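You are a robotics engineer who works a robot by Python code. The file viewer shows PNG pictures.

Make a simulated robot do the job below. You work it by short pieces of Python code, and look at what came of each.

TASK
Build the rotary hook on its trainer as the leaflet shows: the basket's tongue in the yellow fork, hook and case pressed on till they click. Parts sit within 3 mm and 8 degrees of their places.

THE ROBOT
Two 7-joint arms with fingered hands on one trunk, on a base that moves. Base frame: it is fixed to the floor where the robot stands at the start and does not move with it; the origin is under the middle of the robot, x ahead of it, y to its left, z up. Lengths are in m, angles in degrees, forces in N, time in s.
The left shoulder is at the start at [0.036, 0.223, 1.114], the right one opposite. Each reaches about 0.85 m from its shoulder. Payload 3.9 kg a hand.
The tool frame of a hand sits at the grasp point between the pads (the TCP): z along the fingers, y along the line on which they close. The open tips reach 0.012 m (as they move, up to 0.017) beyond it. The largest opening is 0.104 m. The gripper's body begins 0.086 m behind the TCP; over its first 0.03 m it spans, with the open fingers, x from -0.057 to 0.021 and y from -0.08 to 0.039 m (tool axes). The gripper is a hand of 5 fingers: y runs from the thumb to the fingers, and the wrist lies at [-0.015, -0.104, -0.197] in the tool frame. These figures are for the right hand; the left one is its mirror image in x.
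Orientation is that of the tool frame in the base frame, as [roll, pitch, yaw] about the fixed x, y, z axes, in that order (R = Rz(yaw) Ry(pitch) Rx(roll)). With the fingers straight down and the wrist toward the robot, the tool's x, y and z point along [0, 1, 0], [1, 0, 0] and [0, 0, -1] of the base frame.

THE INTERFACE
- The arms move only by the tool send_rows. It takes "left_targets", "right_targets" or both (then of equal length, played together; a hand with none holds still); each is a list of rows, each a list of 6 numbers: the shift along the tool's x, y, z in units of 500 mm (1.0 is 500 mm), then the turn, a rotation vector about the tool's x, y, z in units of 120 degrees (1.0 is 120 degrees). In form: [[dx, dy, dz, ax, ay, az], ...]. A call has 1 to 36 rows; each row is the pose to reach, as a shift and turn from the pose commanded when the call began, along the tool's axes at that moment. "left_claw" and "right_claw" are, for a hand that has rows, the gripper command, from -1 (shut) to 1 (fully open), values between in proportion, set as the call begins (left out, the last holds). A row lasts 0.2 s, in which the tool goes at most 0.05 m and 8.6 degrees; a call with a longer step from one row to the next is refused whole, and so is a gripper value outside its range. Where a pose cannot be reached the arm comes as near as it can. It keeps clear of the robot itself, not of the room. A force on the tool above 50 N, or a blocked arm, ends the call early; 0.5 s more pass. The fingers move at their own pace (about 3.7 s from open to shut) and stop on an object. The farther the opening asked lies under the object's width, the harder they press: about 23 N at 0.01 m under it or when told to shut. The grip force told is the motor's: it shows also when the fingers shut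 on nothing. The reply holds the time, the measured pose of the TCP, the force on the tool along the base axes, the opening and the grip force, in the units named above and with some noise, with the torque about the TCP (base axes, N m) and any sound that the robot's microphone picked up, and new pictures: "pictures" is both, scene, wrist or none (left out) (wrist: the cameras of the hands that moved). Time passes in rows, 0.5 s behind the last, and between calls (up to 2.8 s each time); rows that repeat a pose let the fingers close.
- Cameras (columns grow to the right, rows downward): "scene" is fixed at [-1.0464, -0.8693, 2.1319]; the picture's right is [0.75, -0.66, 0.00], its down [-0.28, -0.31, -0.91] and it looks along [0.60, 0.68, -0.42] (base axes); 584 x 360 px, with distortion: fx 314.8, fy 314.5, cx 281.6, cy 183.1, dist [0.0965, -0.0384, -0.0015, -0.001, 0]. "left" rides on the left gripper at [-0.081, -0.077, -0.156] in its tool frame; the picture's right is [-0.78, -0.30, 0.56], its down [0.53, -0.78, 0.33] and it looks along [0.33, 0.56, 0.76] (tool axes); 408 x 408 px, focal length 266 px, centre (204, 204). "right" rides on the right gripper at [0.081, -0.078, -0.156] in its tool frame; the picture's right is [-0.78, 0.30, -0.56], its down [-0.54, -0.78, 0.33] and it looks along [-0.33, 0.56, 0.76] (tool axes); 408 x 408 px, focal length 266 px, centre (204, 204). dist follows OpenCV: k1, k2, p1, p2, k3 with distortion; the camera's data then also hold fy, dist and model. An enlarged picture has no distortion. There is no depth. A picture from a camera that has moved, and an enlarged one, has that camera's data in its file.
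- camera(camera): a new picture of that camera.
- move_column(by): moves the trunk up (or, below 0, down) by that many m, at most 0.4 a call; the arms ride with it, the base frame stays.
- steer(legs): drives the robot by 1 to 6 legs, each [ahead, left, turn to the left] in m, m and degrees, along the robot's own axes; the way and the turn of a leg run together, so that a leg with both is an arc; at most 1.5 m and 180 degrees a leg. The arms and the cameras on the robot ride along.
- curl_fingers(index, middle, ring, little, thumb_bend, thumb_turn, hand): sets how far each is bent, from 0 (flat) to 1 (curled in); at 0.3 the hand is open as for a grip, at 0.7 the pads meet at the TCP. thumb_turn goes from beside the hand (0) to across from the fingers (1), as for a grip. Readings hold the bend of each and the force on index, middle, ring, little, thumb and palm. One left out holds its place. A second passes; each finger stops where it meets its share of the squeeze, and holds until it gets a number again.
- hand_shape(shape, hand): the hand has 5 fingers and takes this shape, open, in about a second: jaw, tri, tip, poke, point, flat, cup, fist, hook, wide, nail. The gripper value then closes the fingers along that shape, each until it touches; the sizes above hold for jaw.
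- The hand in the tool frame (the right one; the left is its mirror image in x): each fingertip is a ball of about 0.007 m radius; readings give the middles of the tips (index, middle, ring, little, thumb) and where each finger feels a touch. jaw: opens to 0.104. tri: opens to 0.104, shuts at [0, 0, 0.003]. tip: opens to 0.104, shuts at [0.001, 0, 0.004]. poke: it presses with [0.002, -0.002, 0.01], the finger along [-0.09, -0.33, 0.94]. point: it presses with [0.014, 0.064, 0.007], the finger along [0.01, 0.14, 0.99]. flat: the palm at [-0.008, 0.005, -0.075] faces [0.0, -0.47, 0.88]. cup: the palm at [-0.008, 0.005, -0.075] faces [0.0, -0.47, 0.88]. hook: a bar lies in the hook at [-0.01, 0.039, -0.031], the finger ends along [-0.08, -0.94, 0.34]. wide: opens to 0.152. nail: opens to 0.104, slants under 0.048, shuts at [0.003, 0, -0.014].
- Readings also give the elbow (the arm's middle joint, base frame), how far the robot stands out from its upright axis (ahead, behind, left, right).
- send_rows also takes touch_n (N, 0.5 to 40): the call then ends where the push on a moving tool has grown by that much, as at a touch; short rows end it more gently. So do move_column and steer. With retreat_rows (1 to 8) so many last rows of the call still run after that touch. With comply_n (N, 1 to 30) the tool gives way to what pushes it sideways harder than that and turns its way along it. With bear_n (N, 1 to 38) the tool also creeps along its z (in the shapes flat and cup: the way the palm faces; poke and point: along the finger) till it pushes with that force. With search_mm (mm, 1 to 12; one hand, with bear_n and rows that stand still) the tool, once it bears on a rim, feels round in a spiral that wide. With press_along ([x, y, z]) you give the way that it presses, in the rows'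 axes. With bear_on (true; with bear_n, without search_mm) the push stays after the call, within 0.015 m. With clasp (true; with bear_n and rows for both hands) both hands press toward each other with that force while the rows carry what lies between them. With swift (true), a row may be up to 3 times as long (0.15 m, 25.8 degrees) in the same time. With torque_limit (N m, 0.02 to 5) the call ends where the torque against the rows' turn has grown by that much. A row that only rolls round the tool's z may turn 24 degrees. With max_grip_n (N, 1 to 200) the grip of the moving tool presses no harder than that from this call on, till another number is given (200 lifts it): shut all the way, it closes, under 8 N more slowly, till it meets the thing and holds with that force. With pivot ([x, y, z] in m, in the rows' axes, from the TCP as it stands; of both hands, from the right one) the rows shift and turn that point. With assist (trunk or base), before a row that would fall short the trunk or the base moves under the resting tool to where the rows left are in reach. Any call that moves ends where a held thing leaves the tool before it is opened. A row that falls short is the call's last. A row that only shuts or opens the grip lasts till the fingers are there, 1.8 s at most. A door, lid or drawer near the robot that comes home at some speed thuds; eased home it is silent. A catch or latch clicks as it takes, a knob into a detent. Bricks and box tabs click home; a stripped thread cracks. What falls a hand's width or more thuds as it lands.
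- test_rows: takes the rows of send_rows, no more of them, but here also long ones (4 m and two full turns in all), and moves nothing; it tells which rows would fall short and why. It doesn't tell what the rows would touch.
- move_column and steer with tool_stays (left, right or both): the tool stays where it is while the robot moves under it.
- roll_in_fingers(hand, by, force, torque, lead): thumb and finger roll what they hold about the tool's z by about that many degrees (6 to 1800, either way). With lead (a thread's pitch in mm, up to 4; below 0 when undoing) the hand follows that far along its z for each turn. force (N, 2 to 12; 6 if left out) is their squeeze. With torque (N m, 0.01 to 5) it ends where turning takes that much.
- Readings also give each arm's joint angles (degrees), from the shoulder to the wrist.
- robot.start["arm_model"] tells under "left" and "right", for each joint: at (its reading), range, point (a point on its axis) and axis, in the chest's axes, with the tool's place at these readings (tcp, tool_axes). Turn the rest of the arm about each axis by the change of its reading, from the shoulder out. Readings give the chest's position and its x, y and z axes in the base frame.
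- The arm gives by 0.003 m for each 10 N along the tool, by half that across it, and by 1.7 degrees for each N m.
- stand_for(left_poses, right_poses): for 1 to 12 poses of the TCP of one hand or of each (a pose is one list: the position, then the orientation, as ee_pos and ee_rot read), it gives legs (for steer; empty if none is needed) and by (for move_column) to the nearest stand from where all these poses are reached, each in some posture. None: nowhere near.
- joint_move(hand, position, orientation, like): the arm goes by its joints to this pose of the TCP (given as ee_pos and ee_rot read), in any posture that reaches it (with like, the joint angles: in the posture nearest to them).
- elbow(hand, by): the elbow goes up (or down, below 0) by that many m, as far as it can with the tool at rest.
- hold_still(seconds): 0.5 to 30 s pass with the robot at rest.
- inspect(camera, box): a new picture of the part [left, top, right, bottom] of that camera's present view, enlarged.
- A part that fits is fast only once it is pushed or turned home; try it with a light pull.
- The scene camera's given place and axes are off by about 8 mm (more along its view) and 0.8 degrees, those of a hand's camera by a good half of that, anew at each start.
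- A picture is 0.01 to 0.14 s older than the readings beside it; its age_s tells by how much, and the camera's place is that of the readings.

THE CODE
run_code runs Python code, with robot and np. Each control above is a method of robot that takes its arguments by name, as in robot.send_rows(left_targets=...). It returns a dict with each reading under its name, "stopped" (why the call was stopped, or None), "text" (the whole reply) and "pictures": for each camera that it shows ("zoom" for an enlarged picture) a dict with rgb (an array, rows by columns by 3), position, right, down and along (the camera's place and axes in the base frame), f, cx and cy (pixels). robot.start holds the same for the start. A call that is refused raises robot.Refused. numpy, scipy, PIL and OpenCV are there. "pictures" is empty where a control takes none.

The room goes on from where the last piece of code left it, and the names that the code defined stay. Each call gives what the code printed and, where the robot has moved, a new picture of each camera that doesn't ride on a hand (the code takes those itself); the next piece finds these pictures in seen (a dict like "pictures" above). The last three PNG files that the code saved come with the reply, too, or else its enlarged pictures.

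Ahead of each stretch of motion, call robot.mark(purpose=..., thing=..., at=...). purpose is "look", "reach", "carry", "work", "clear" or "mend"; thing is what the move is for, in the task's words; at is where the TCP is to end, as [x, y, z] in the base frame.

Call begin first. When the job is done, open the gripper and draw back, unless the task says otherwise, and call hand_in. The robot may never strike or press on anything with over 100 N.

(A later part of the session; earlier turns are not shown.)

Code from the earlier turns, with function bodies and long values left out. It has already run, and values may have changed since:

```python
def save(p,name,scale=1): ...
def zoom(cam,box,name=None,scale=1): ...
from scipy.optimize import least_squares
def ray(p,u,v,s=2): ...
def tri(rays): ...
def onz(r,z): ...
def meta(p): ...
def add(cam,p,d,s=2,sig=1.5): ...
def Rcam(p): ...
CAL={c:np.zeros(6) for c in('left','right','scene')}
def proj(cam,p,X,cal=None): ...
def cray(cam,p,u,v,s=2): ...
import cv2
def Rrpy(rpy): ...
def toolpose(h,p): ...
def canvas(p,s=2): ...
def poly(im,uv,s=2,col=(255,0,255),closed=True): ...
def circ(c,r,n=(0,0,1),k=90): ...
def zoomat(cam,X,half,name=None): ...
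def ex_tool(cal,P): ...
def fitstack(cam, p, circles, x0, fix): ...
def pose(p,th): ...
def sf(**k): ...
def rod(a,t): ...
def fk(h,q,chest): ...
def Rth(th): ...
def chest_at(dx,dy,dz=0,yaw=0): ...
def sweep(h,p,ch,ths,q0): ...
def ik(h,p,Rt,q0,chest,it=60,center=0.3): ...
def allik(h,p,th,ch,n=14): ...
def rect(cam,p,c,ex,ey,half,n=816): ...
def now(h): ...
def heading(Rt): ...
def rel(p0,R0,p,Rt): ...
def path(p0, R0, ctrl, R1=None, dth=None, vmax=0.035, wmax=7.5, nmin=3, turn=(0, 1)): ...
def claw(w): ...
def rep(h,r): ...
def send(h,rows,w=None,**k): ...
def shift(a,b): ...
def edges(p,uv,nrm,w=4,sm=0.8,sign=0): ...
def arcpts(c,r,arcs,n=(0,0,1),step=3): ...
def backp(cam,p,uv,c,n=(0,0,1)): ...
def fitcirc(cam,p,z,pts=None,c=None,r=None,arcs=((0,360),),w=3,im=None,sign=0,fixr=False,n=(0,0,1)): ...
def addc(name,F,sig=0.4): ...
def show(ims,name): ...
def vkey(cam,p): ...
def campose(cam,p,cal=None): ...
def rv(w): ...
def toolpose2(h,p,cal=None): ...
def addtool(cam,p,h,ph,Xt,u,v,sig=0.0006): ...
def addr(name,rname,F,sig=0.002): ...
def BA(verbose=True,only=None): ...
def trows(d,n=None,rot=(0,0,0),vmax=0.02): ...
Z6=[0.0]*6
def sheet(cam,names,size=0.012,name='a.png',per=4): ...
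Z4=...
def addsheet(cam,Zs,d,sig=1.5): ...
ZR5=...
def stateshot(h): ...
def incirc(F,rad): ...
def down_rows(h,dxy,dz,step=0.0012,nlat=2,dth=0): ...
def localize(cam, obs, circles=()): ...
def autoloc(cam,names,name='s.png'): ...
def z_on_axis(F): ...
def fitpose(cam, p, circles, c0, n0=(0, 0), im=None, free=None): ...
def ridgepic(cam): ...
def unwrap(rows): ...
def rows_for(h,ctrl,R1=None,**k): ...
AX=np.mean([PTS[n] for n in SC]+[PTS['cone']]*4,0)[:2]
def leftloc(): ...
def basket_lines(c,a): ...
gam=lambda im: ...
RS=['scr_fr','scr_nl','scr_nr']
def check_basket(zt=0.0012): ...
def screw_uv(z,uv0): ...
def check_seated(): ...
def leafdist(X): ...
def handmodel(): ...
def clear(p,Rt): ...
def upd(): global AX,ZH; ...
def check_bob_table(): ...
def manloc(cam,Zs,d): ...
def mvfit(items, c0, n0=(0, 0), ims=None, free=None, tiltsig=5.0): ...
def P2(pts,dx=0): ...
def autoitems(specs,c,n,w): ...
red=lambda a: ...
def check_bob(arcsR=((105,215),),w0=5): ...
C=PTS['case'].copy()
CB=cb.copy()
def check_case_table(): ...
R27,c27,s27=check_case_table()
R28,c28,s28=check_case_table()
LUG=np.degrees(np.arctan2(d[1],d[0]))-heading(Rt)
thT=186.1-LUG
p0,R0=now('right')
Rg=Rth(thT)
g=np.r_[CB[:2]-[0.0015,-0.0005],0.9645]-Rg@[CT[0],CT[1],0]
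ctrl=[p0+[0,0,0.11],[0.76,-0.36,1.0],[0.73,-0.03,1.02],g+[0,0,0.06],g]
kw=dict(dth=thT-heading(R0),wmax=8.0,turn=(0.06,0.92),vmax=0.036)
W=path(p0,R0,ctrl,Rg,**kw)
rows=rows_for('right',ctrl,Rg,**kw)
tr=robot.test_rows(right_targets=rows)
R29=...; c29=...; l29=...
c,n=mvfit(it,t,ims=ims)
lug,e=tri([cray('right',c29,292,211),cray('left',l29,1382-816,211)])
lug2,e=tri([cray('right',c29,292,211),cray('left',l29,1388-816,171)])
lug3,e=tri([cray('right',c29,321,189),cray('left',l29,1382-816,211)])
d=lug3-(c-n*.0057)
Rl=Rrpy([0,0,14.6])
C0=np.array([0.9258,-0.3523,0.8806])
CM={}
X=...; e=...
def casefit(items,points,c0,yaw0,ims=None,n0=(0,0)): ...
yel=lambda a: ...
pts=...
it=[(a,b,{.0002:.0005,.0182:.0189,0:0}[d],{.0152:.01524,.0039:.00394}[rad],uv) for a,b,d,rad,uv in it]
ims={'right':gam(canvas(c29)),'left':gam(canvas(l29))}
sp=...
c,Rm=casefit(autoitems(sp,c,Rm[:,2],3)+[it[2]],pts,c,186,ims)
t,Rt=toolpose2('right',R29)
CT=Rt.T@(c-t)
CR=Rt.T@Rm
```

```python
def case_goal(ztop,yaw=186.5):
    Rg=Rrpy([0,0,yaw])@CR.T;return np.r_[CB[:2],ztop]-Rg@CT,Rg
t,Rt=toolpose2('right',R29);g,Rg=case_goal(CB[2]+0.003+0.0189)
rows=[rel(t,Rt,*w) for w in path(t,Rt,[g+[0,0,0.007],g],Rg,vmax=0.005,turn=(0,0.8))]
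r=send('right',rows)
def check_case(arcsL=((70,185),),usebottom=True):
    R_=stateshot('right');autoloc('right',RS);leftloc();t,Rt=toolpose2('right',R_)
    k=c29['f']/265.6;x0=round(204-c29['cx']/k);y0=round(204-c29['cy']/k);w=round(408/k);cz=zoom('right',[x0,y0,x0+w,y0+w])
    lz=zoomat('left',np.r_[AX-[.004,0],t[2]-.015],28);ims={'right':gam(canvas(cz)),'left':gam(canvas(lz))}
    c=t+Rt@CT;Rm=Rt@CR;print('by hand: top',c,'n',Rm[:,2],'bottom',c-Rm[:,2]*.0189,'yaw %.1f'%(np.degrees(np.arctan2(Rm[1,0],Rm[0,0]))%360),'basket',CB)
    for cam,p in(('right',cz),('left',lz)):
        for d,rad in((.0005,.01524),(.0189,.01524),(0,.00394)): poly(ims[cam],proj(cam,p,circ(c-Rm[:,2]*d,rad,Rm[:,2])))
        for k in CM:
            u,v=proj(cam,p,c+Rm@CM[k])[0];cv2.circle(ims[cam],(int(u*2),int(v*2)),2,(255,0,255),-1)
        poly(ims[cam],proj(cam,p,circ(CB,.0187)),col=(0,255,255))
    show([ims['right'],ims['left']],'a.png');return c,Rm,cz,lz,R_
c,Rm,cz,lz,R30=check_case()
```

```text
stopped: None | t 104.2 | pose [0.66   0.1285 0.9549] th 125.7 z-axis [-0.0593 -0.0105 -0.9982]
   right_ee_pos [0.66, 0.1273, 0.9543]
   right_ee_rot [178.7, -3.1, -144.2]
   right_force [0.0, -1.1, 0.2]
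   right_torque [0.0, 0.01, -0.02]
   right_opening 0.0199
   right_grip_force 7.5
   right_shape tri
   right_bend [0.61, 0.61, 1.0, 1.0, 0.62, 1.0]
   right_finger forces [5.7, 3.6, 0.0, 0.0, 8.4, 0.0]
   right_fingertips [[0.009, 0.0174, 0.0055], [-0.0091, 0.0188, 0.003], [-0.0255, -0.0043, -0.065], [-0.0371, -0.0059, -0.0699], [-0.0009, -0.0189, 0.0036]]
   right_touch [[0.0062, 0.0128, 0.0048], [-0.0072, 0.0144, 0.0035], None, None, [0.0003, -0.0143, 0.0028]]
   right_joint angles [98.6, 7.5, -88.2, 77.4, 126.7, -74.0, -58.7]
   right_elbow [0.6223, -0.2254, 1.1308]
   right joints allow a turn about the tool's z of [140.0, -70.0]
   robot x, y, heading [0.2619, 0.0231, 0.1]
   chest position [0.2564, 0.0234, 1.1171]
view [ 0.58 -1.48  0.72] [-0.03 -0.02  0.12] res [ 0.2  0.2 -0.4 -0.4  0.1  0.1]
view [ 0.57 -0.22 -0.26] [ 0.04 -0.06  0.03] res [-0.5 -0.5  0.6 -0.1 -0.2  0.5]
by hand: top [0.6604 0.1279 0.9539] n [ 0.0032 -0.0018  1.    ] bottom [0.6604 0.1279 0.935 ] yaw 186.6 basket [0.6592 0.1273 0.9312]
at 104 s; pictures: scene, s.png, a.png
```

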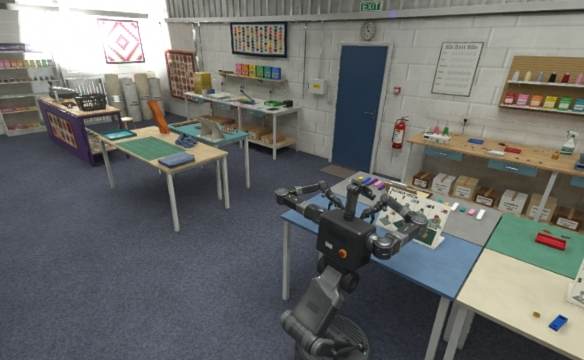

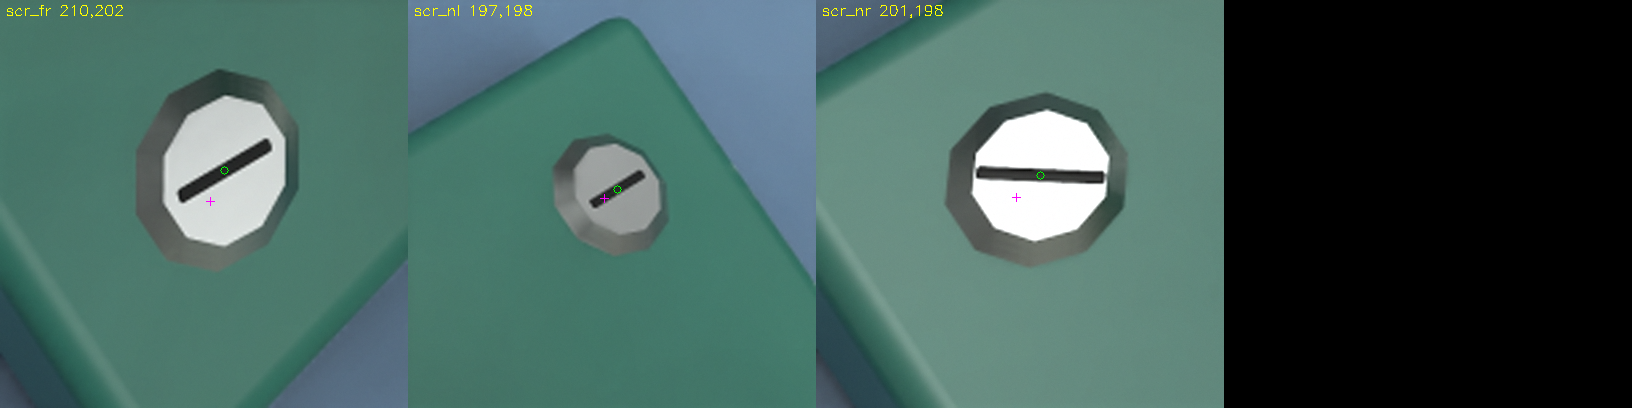

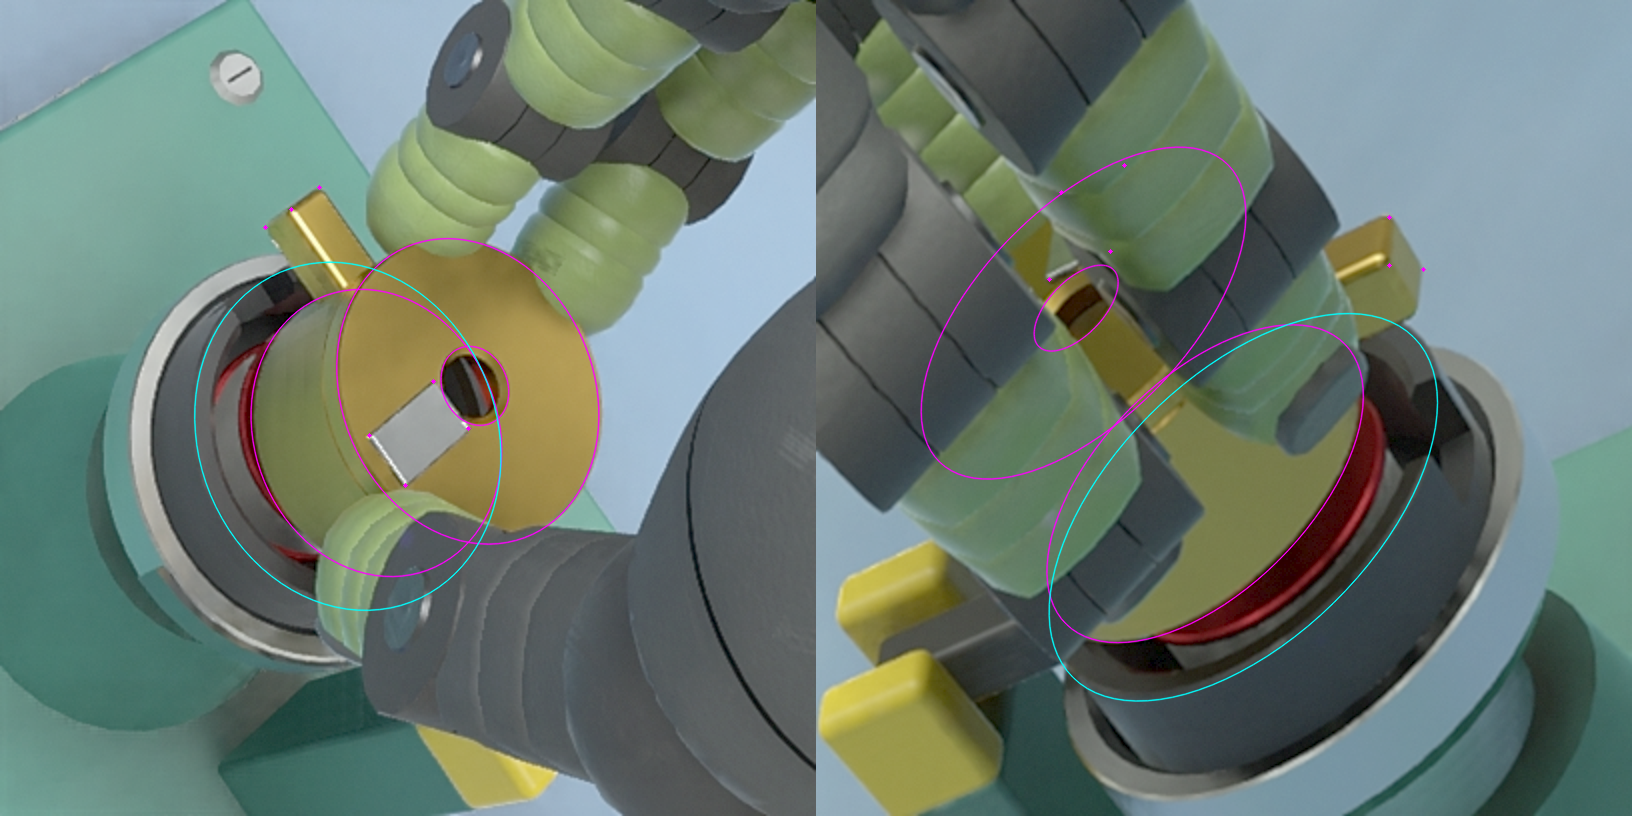

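```python
TG=np.array([0.6590,0.1273])
r=send('right',down_rows('right',(TG-(c-Rm[:,2]*.0189)[:2])*0.9,0.0026,step=0.0014,nlat=1))
c,Rm,cz,lz,R31=check_case()
```

```text
stopped: None | t 104.9 | pose [0.6569 0.1274 0.954 ] th 125.7 z-axis [-0.0588 -0.0097 -0.9982]
   right_ee_pos [0.6591, 0.1276, 0.9515]
   right_ee_rot [178.6, -3.2, -144.2]
   right_force [0.1, 0.5, -1.1]
   right_torque [0.03, -0.02, 0.02]
   right_opening 0.0199
   right_grip_force 8.1
   right_shape tri
   right_bend [0.61, 0.61, 1.0, 1.0, 0.62, 1.0]
   right_finger forces [5.6, 3.6, 0.0, 0.0, 8.3, 0.0]
   right_fingertips [[0.009, 0.0174, 0.0055], [-0.0091, 0.0188, 0.003], [-0.0255, -0.0043, -0.065], [-0.0371, -0.0059, -0.0699], [-0.0009, -0.0189, 0.0036]]
   right_touch [[0.0058, 0.0123, 0.0051], [-0.0065, 0.015, 0.0043], None, None, [-0.0006, -0.0139, 0.0026]]
   right_joint angles [98.3, 7.7, -88.3, 78.0, 126.4, -73.6, -58.5]
   right_elbow [0.6214, -0.2243, 1.133]
   right joints allow a turn about the tool's z of [150.0, -70.0]
   robot x, y, heading [0.2619, 0.0231, 0.1]
   chest position [0.2565, 0.0234, 1.1171]
view [ 2.17 -0.46 -1.14] [-0.05 -0.05  0.06] res [ 0.2  0.1 -0.6 -0.   0.2 -0. ]
view [ 0.63 -0.23 -0.34] [ 0.03 -0.04  0.03] res [-0.3 -0.4  0.5 -0.  -0.3  0.4]
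by hand: top [0.6591 0.1278 0.9511] n [ 0.0023 -0.0022  1.    ] bottom [0.6591 0.1278 0.9322] yaw 186.6 basket [0.6592 0.1273 0.9312]
at 105 s; pictures: scene, s.png, a.png
```

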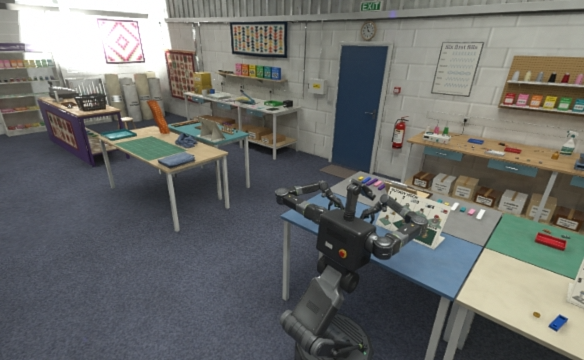

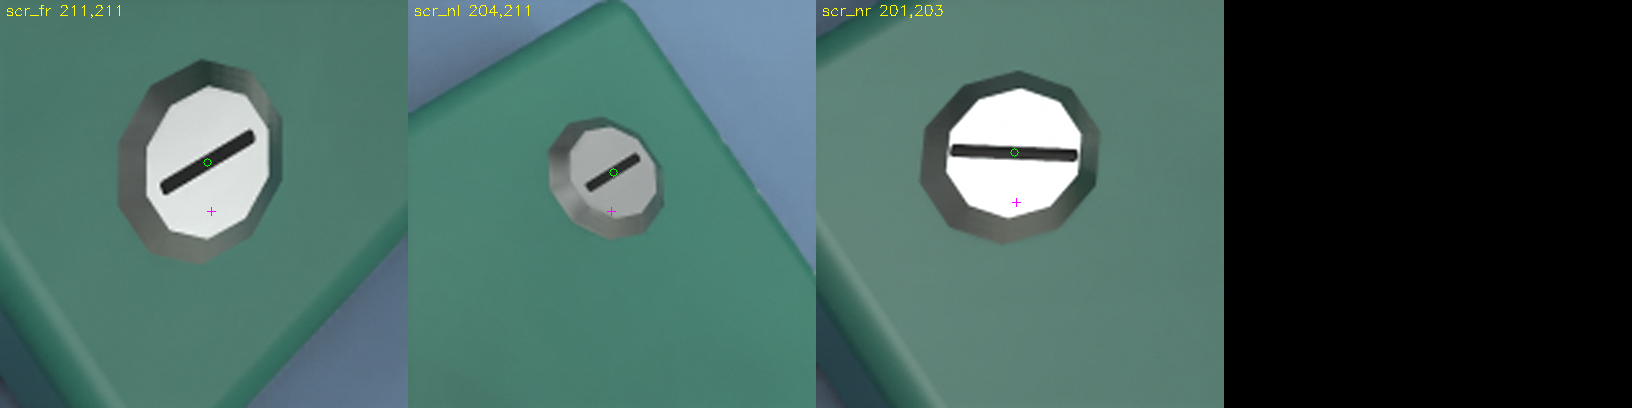

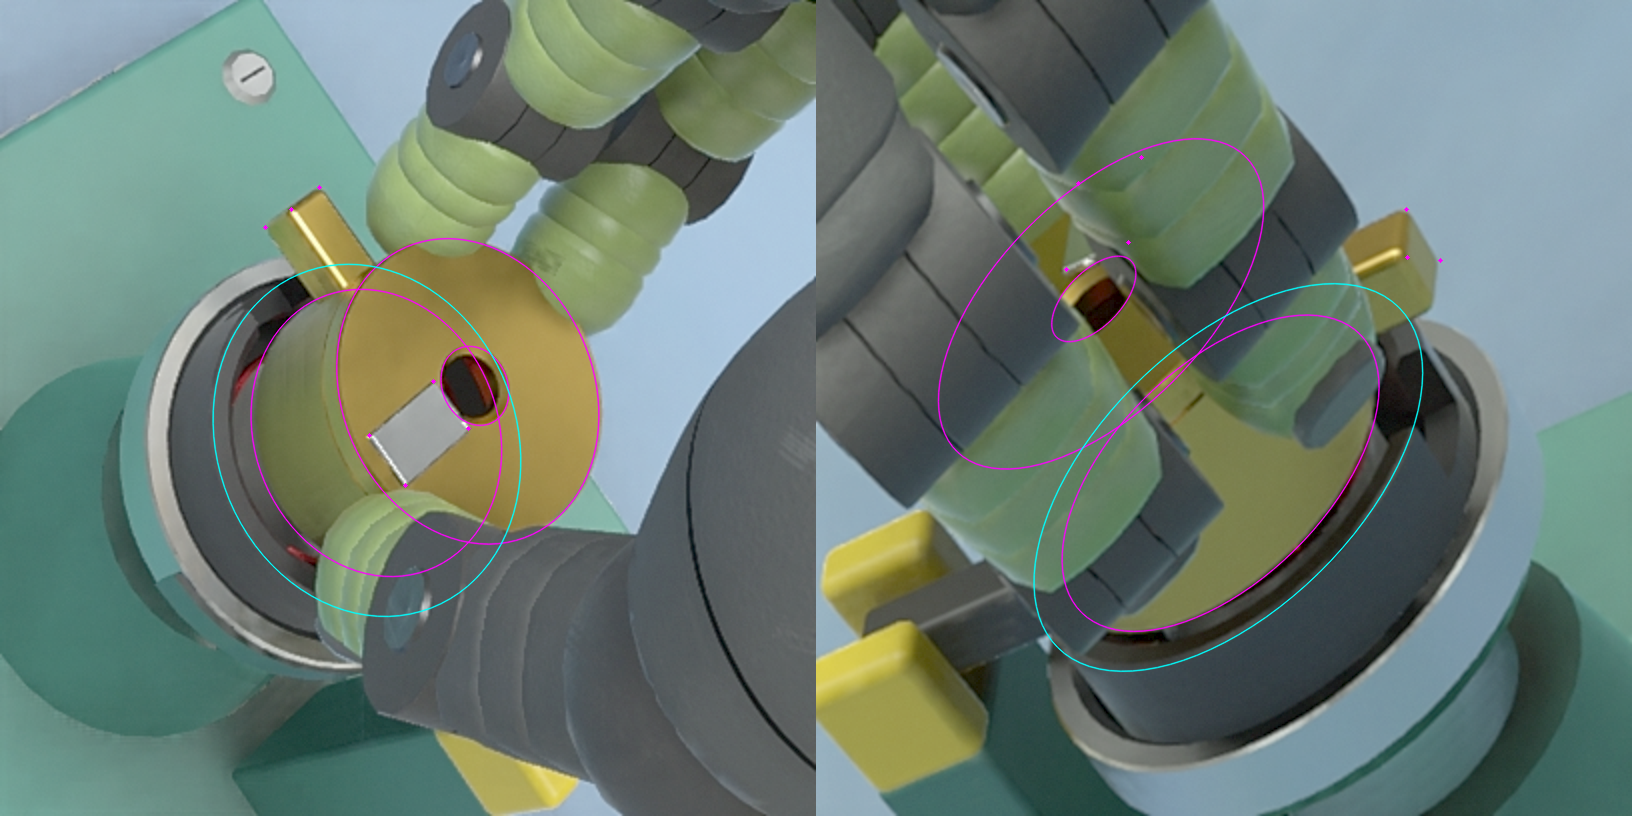

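```python
r=send('right',down_rows('right',[-0.0001,-0.0004],0.0105,step=0.0012,nlat=1),touch_n=2.5)
c,Rm,cz,lz,R32=check_case()
```

```text
stopped: None | t 107.0 | pose [0.6565 0.1284 0.9425] th 125.7 z-axis [-0.0604 -0.0086 -0.9981]
   right_ee_pos [0.6584, 0.1264, 0.9424]
   right_ee_rot [178.6, -3.2, -144.2]
   right_force [0.4, 0.5, 0.5]
   right_torque [0.04, -0.01, 0.01]
   right_opening 0.0188
   right_grip_force 7.9
   right_shape tri
   right_bend [0.61, 0.61, 1.0, 1.0, 0.63, 1.0]
   right_finger forces [6.2, 4.0, 0.0, 0.0, 8.8, 0.1]
   right_fingertips [[0.0096, 0.0168, 0.006], [-0.0083, 0.0183, 0.0036], [-0.0255, -0.0043, -0.065], [-0.0371, -0.0059, -0.0699], [0.0, -0.0203, 0.0042]]
   right_touch [[0.0067, 0.0132, 0.0048], [-0.0082, 0.0141, 0.0061], None, None, [-0.0008, -0.0137, 0.0039]]
   right_joint angles [97.3, 7.8, -88.6, 78.2, 125.6, -73.0, -58.8]
   right_elbow [0.6224, -0.2251, 1.1244]
   right joints allow a turn about the tool's z of [150.0, -80.0]
   robot x, y, heading [0.2619, 0.0231, 0.1]
   chest position [0.2565, 0.0234, 1.1171]
view [ 2.26 -1.73  0.64] [-0.08 -0.08  0.08] res [ 0.5  0.3 -0.7  0.1 -0.  -0.3]
view [ 0.6  -0.24 -0.34] [ 0.02 -0.04  0.03] res [-0.3 -0.4  0.5 -0.  -0.3  0.4]
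by hand: top [0.6588 0.1274 0.9413] n [ 0.0033 -0.0027  1.    ] bottom [0.6588 0.1275 0.9224] yaw 186.5 basket [0.6592 0.1273 0.9312]
at 107 s; pictures: scene, s.png, a.png
```

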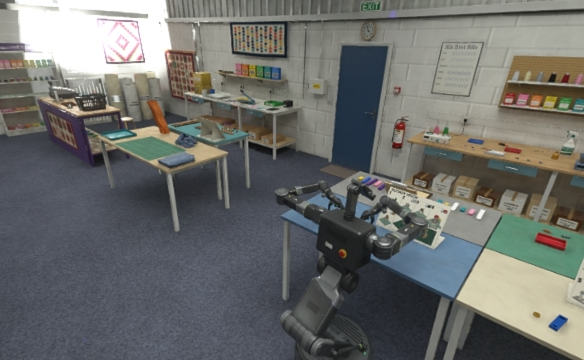

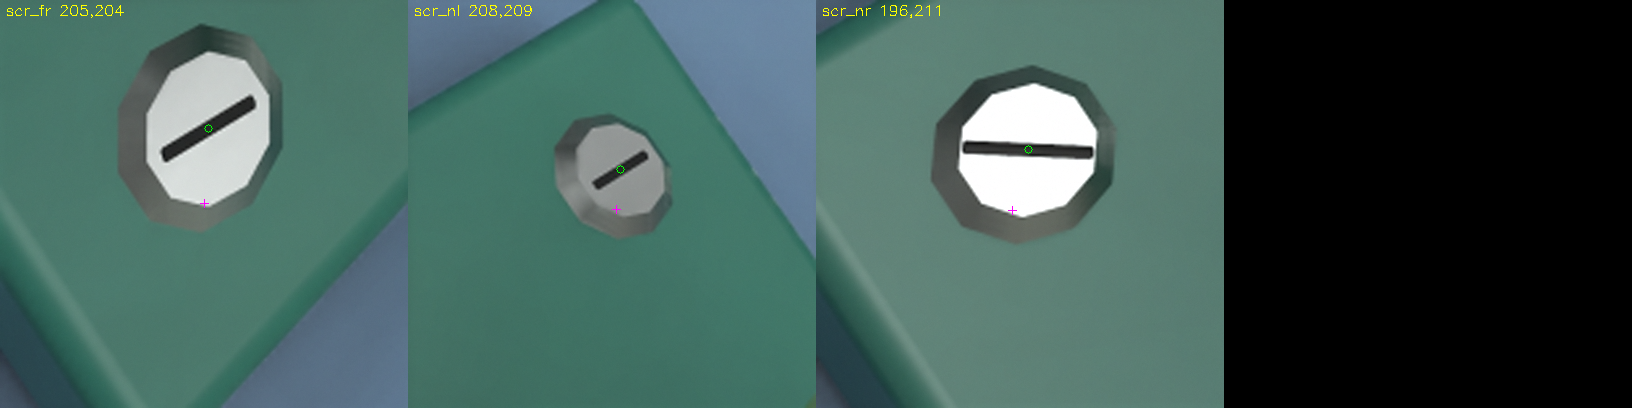

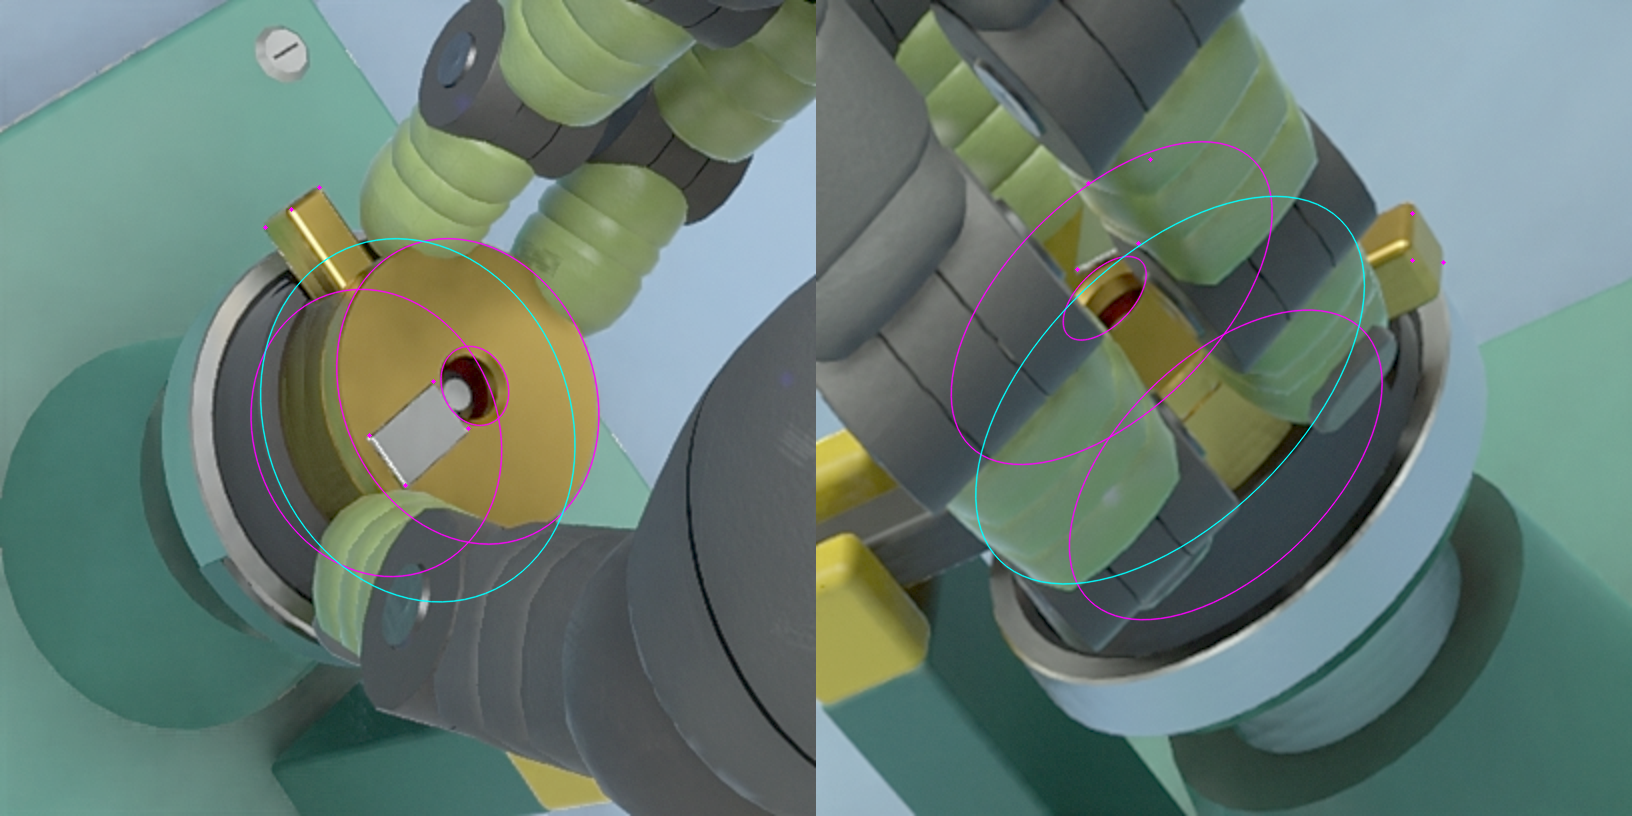

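```python
robot.mark(purpose='work',thing='case',at=[0.660,0.126,0.948])
t,Rt=toolpose2('right',R32);Rg=Rth(125.7);g=np.r_[TG,0.9555]-Rg@[0,0.002,0]
rows=[Z6]*3+[rel(t,Rt,*w) for w in path(t,Rt,[t+[0,0,0.008],g],Rg,vmax=0.008)]
r=send('right',rows,w=0.038)
R33=stateshot('right');autoloc('right',RS);leftloc()
cz=zoomat('right',np.r_[AX,0.934],45);lz=zoomat('left',np.r_[AX-[.004,0],0.934],26)
show([gam(canvas(cz)),gam(canvas(lz))],'a.png');print(toolpose2('right',R33)[0],g)
```

```text
stopped: None | t 109.7 | pose [0.6577 0.1269 0.957 ] th 125.6 z-axis [-0.0038 -0.0021 -1.    ]
   right_ee_pos [0.6596, 0.1273, 0.9538]
   right_ee_rot [180.0, -0.2, -144.4]
   right_force [0.2, 1.0, -0.4]
   right_torque [-0.04, -0.02, 0.0]
   right_opening 0.0393
   right_grip_force 0.1
   right_shape tri
   right_bend [0.55, 0.55, 0.95, 0.96, 0.55, 1.0]
   right_finger forces [0.0, 0.0, 0.0, 0.1, 0.0, 0.0]
   right_fingertips [[0.009, 0.0267, 0.0042], [-0.0094, 0.0261, 0.004], [-0.0251, -0.0072, -0.0551], [-0.0365, -0.0095, -0.063], [0.0001, -0.0281, 0.0029]]
   right_joint angles [99.0, 8.8, -88.0, 81.1, 123.8, -71.6, -57.5]
   right_elbow [0.6185, -0.237, 1.1339]
   right joints allow a turn about the tool's z of [160.0, -90.0]
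   robot x, y, heading [0.2619, 0.0231, 0.1]
   chest position [0.2565, 0.0233, 1.1171]
view [ 2.15 -1.26 -2.32] [-0.06 -0.05  0.18] res [ 0.2  0.  -0.5 -0.2  0.1  0.2]
view [ 0.49 -0.26 -0.24] [ 0.04 -0.05  0.03] res [-0.5 -0.5  0.7 -0.1 -0.2  0.6]
[0.6596 0.1256 0.9546] [0.6602 0.1257 0.9555]
at 110 s; pictures: scene, s.png, a.png
```

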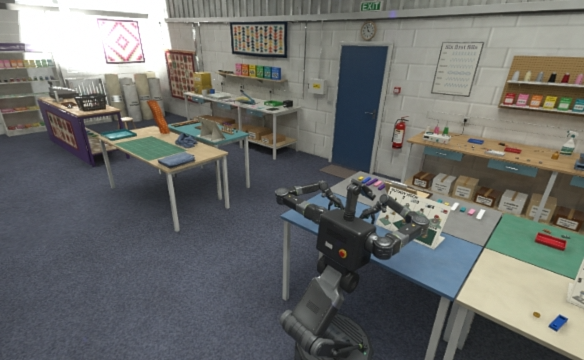

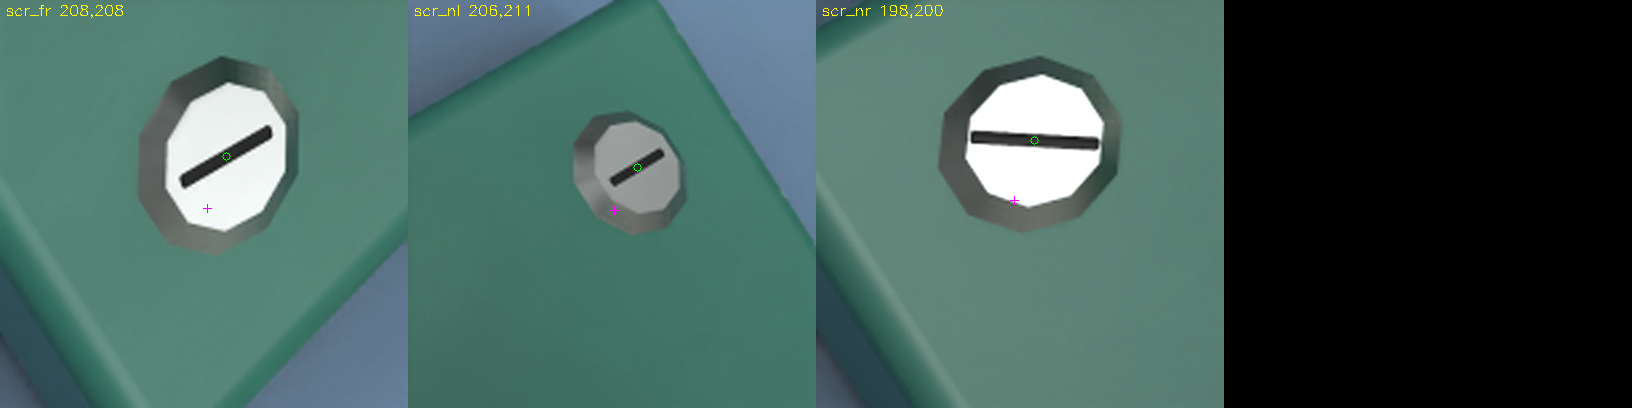

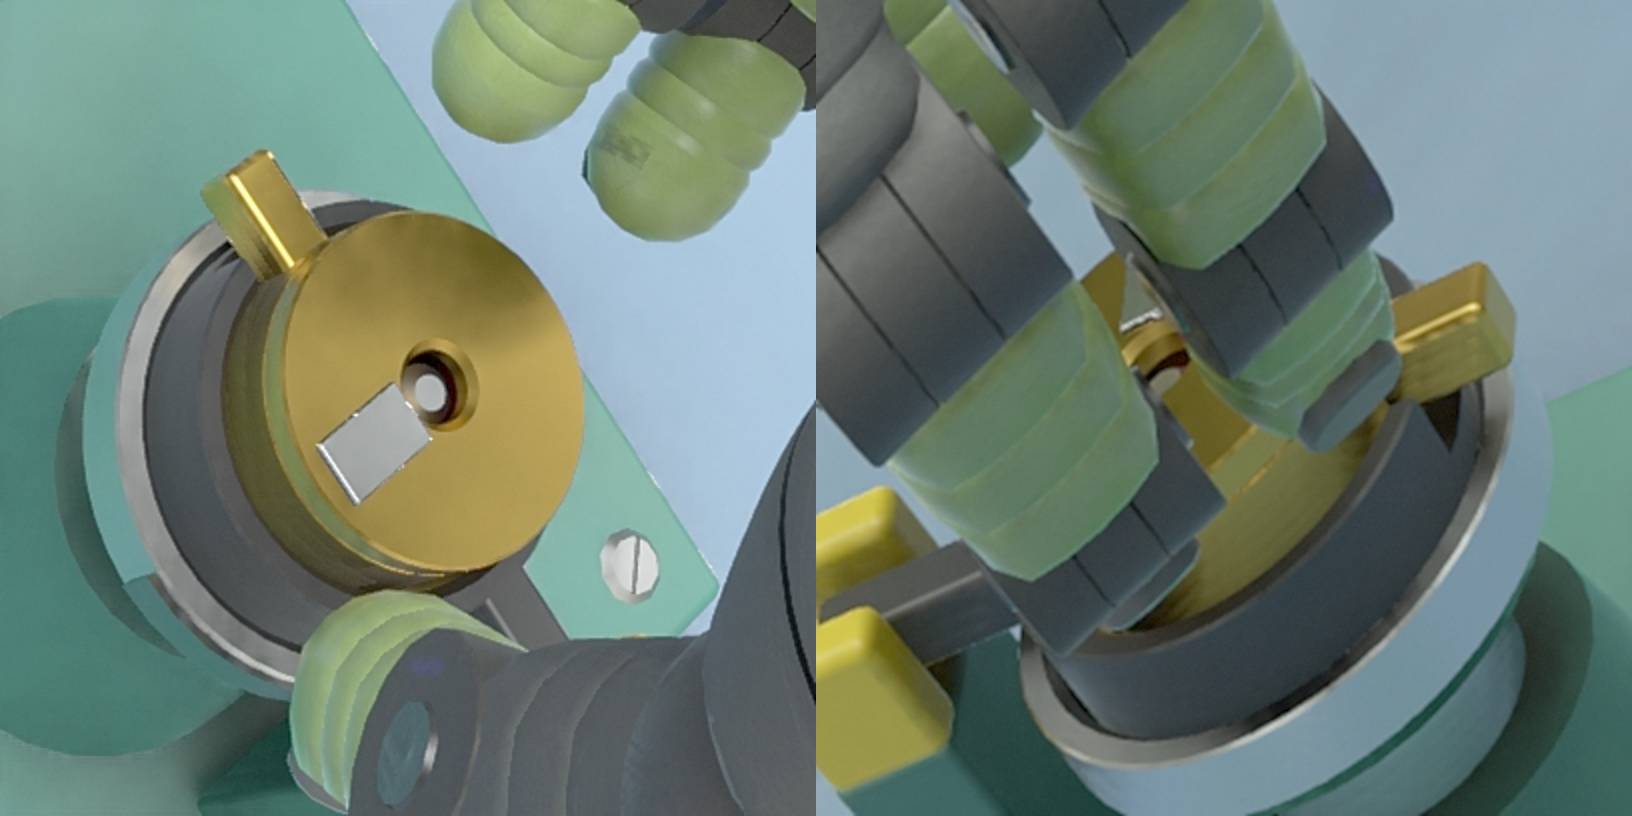

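```python
it=[('right',cz,.0005,.01524,P2([(410,211),(490,235),(560,310),(584,400),(570,480),(530,540)])),('right',cz,0,.00394,P2([(401,378),(435,337),(479,385),(445,431)]))]
pts=[('right',cz,'lugA',(230,177)),('right',cz,'lugB',(267,149)),('right',cz,'lugAb',(199,193)),('right',cz,'la1',(316,448)),('right',cz,'la2',(357,506)),('right',cz,'la3',(393,381)),('right',cz,'la4',(433,438)),('left',lz,'lugA',(1482-816,261)),('left',lz,'lugB',(1479-816,310))]
c,Rm=casefit(it,pts,np.r_[TG,.94],186)
t,Rt=toolpose2('right',R33);gap=t[2]-0.012-c[2];print('gap',gap)
up=max(0,0.002-gap)
r=send('right',[[0,0,-up/0.5,0,0,0]]*7,w=0.002,max_grip_n=12)
R34=stateshot('right');autoloc('right',RS);leftloc()
cz=zoomat('right',np.r_[AX,0.938],45);lz=zoomat('left',np.r_[AX-[.004,0],0.938],26)
show([gam(canvas(cz)),gam(canvas(lz))],'a.png');t,Rt=toolpose2('right',R34);print(np.array(r['right_fingertips'])[[0,1,4]]@Rt.T+t-c)
```

```text
top [0.6585 0.1271 0.9403] n [ 0.0108 -0.0081  0.9999] tilt 0.8 yaw 187.9 bottom [0.6583 0.1272 0.9214] rms 0.095
gap 0.0022280729372274877
stopped: None | t 112.7 | pose [0.6575 0.1269 0.9568] th 125.6 z-axis [-0.0038 -0.0025 -1.    ]
   right_ee_pos [0.6594, 0.1273, 0.9537]
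   right_ee_rot [-179.9, -0.1, -144.3]
   right_force [0.3, -0.2, -0.5]
   right_mean force [0.18, 0.04, 0.04]
   right_torque [0.0, -0.01, 0.01]
   right_opening 0.0
   right_grip_force 3.3
   right_shape tri
   right_bend [0.7, 0.71, 0.99, 1.0, 0.7, 1.0]
   right_finger forces [0.1, 0.0, 0.1, 0.0, 0.1, 0.0]
   right_fingertips [[0.0088, 0.0055, 0.0035], [-0.0088, 0.0035, 0.0039], [-0.0247, -0.0054, -0.0612], [-0.0361, -0.0069, -0.0671], [-0.0002, -0.0048, 0.0029]]
   right_joint angles [99.0, 8.8, -88.0, 81.1, 123.8, -71.7, -57.5]
   right_elbow [0.6185, -0.237, 1.1339]
   right joints allow a turn about the tool's z of [160.0, -90.0]
   robot x, y, heading [0.2619, 0.0231, 0.1]
   chest position [0.2564, 0.0234, 1.1171]
view [ 2.07 -0.99 -2.3 ] [-0.06 -0.05  0.17] res [ 0.3 -0.  -0.4 -0.1 -0.   0.2]
view [ 0.55 -0.21 -0.24] [ 0.04 -0.05  0.03] res [-0.5 -0.4  0.6 -0.1 -0.2  0.5]
[[-0.0094 -0.002   0.0106]
 [ 0.006   0.0067  0.0102]
 [ 0.0039 -0.0051  0.0112]]
at 113 s; pictures: scene, s.png, a.png
```

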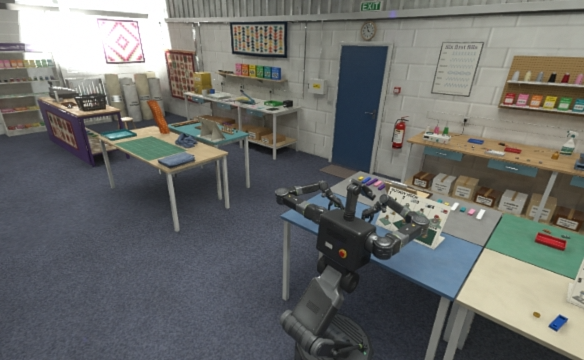

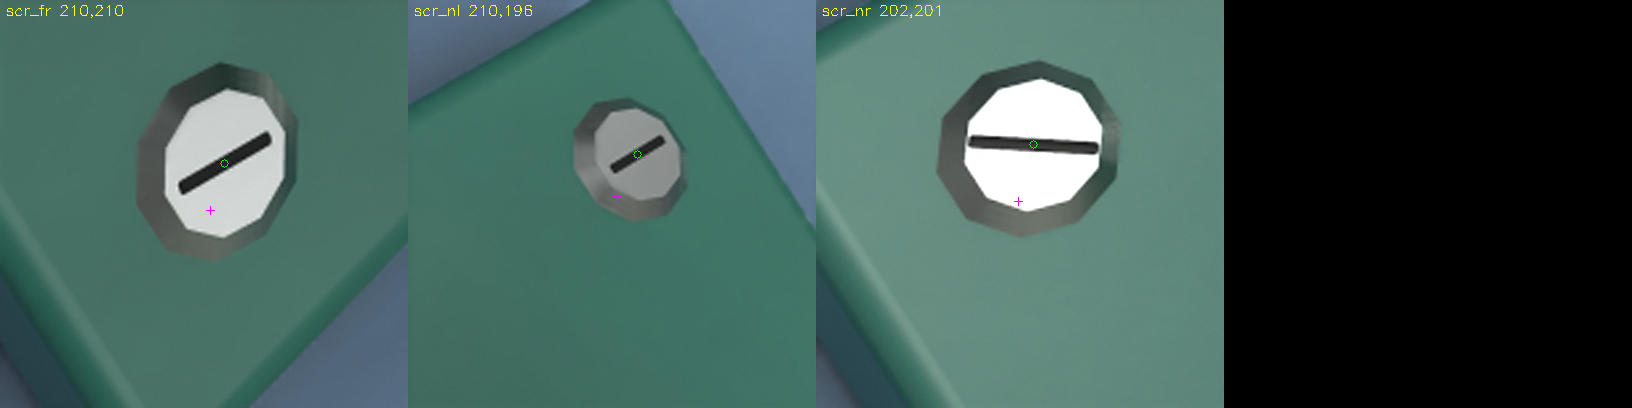

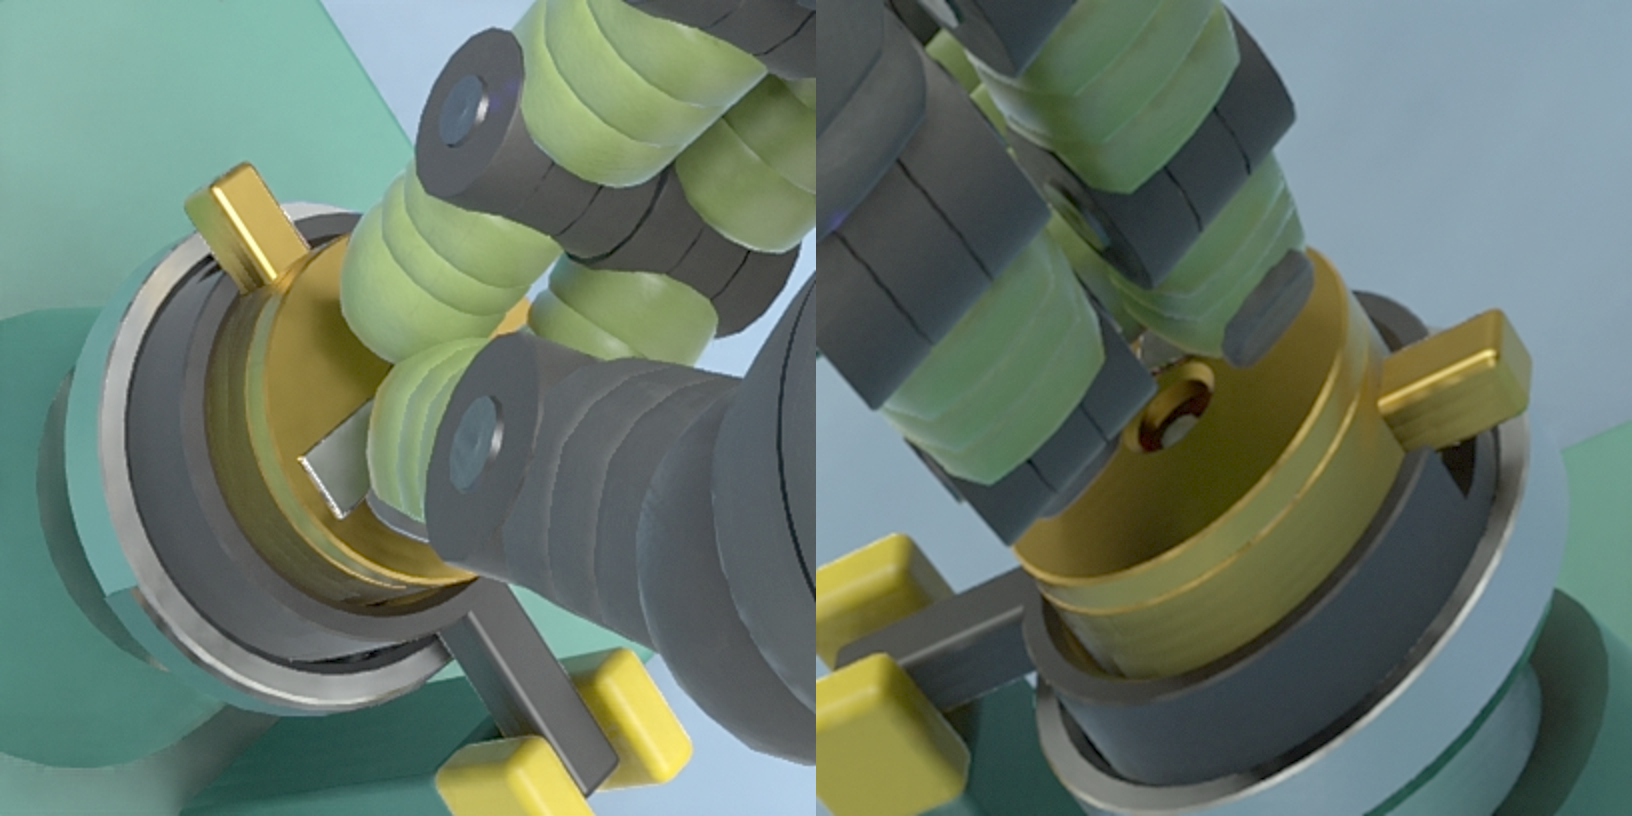

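```python
c_before=c.copy()
r=send('right',down_rows('right',[0,0],0.0115,step=0.0012,nlat=1),touch_n=11)
R35=stateshot('right');autoloc('right',RS);leftloc()
cz=zoomat('right',np.r_[AX,0.936],45);lz=zoomat('left',np.r_[AX-[.004,0],0.938],26)
show([gam(canvas(cz)),gam(canvas(lz))],'a.png');print(toolpose2('right',R35)[0])
```

```text
stopped: stopped in row 10 (right hand): the force on the tool changed by as much as was asked; the commanded pose now lies on the row's line, as far along as the tool got | t 115.3 | pose [0.659  0.1257 0.9506] th 125.8 z-axis [-0.0015 -0.0038 -1.    ]
   right_ee_pos [0.659, 0.1251, 0.9495]
   right_ee_rot [-179.9, -0.2, -144.3]
   right_force [-0.1, 0.4, 0.8]
   right_torque [-0.01, -0.02, 0.0]
   right_opening 0.0
   right_grip_force 11.7
   right_shape tri
   right_bend [0.71, 0.71, 1.0, 1.0, 0.7, 1.0]
   right_finger forces [0.0, 0.1, 0.1, 0.0, 0.0, 0.0]
   right_fingertips [[0.0072, 0.0036, 0.0044], [-0.0092, 0.0019, 0.0026], [-0.0247, -0.0041, -0.0666], [-0.0374, -0.0049, -0.0693], [-0.0002, -0.0026, 0.0018]]
   right_joint angles [98.9, 8.9, -88.9, 81.1, 124.1, -71.0, -58.0]
   right_elbow [0.6202, -0.2348, 1.1376]
   right joints allow a turn about the tool's z of [170.0, -90.0]
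   robot x, y, heading [0.2619, 0.0231, 0.1]
   chest position [0.2563, 0.0223, 1.1171]
   heard snap
   stopped in row 10 (right hand) the force on the tool changed by as much as was asked; the commanded pose now lies on the row's line, as far along as the tool got
view [ 0.62 -0.61 -0.01] [-0.02 -0.02  0.07] res [ 0.1  0.1 -0.3 -0.3  0.1  0.2]
view [ 0.45 -1.   -0.2 ] [ 0.01 -0.03 -0.06] res [ 0.  -0.6 -0.2  0.2  0.2  0.2]
[0.6596 0.1251 0.9505]
at 115 s; pictures: scene, s.png, a.png
```

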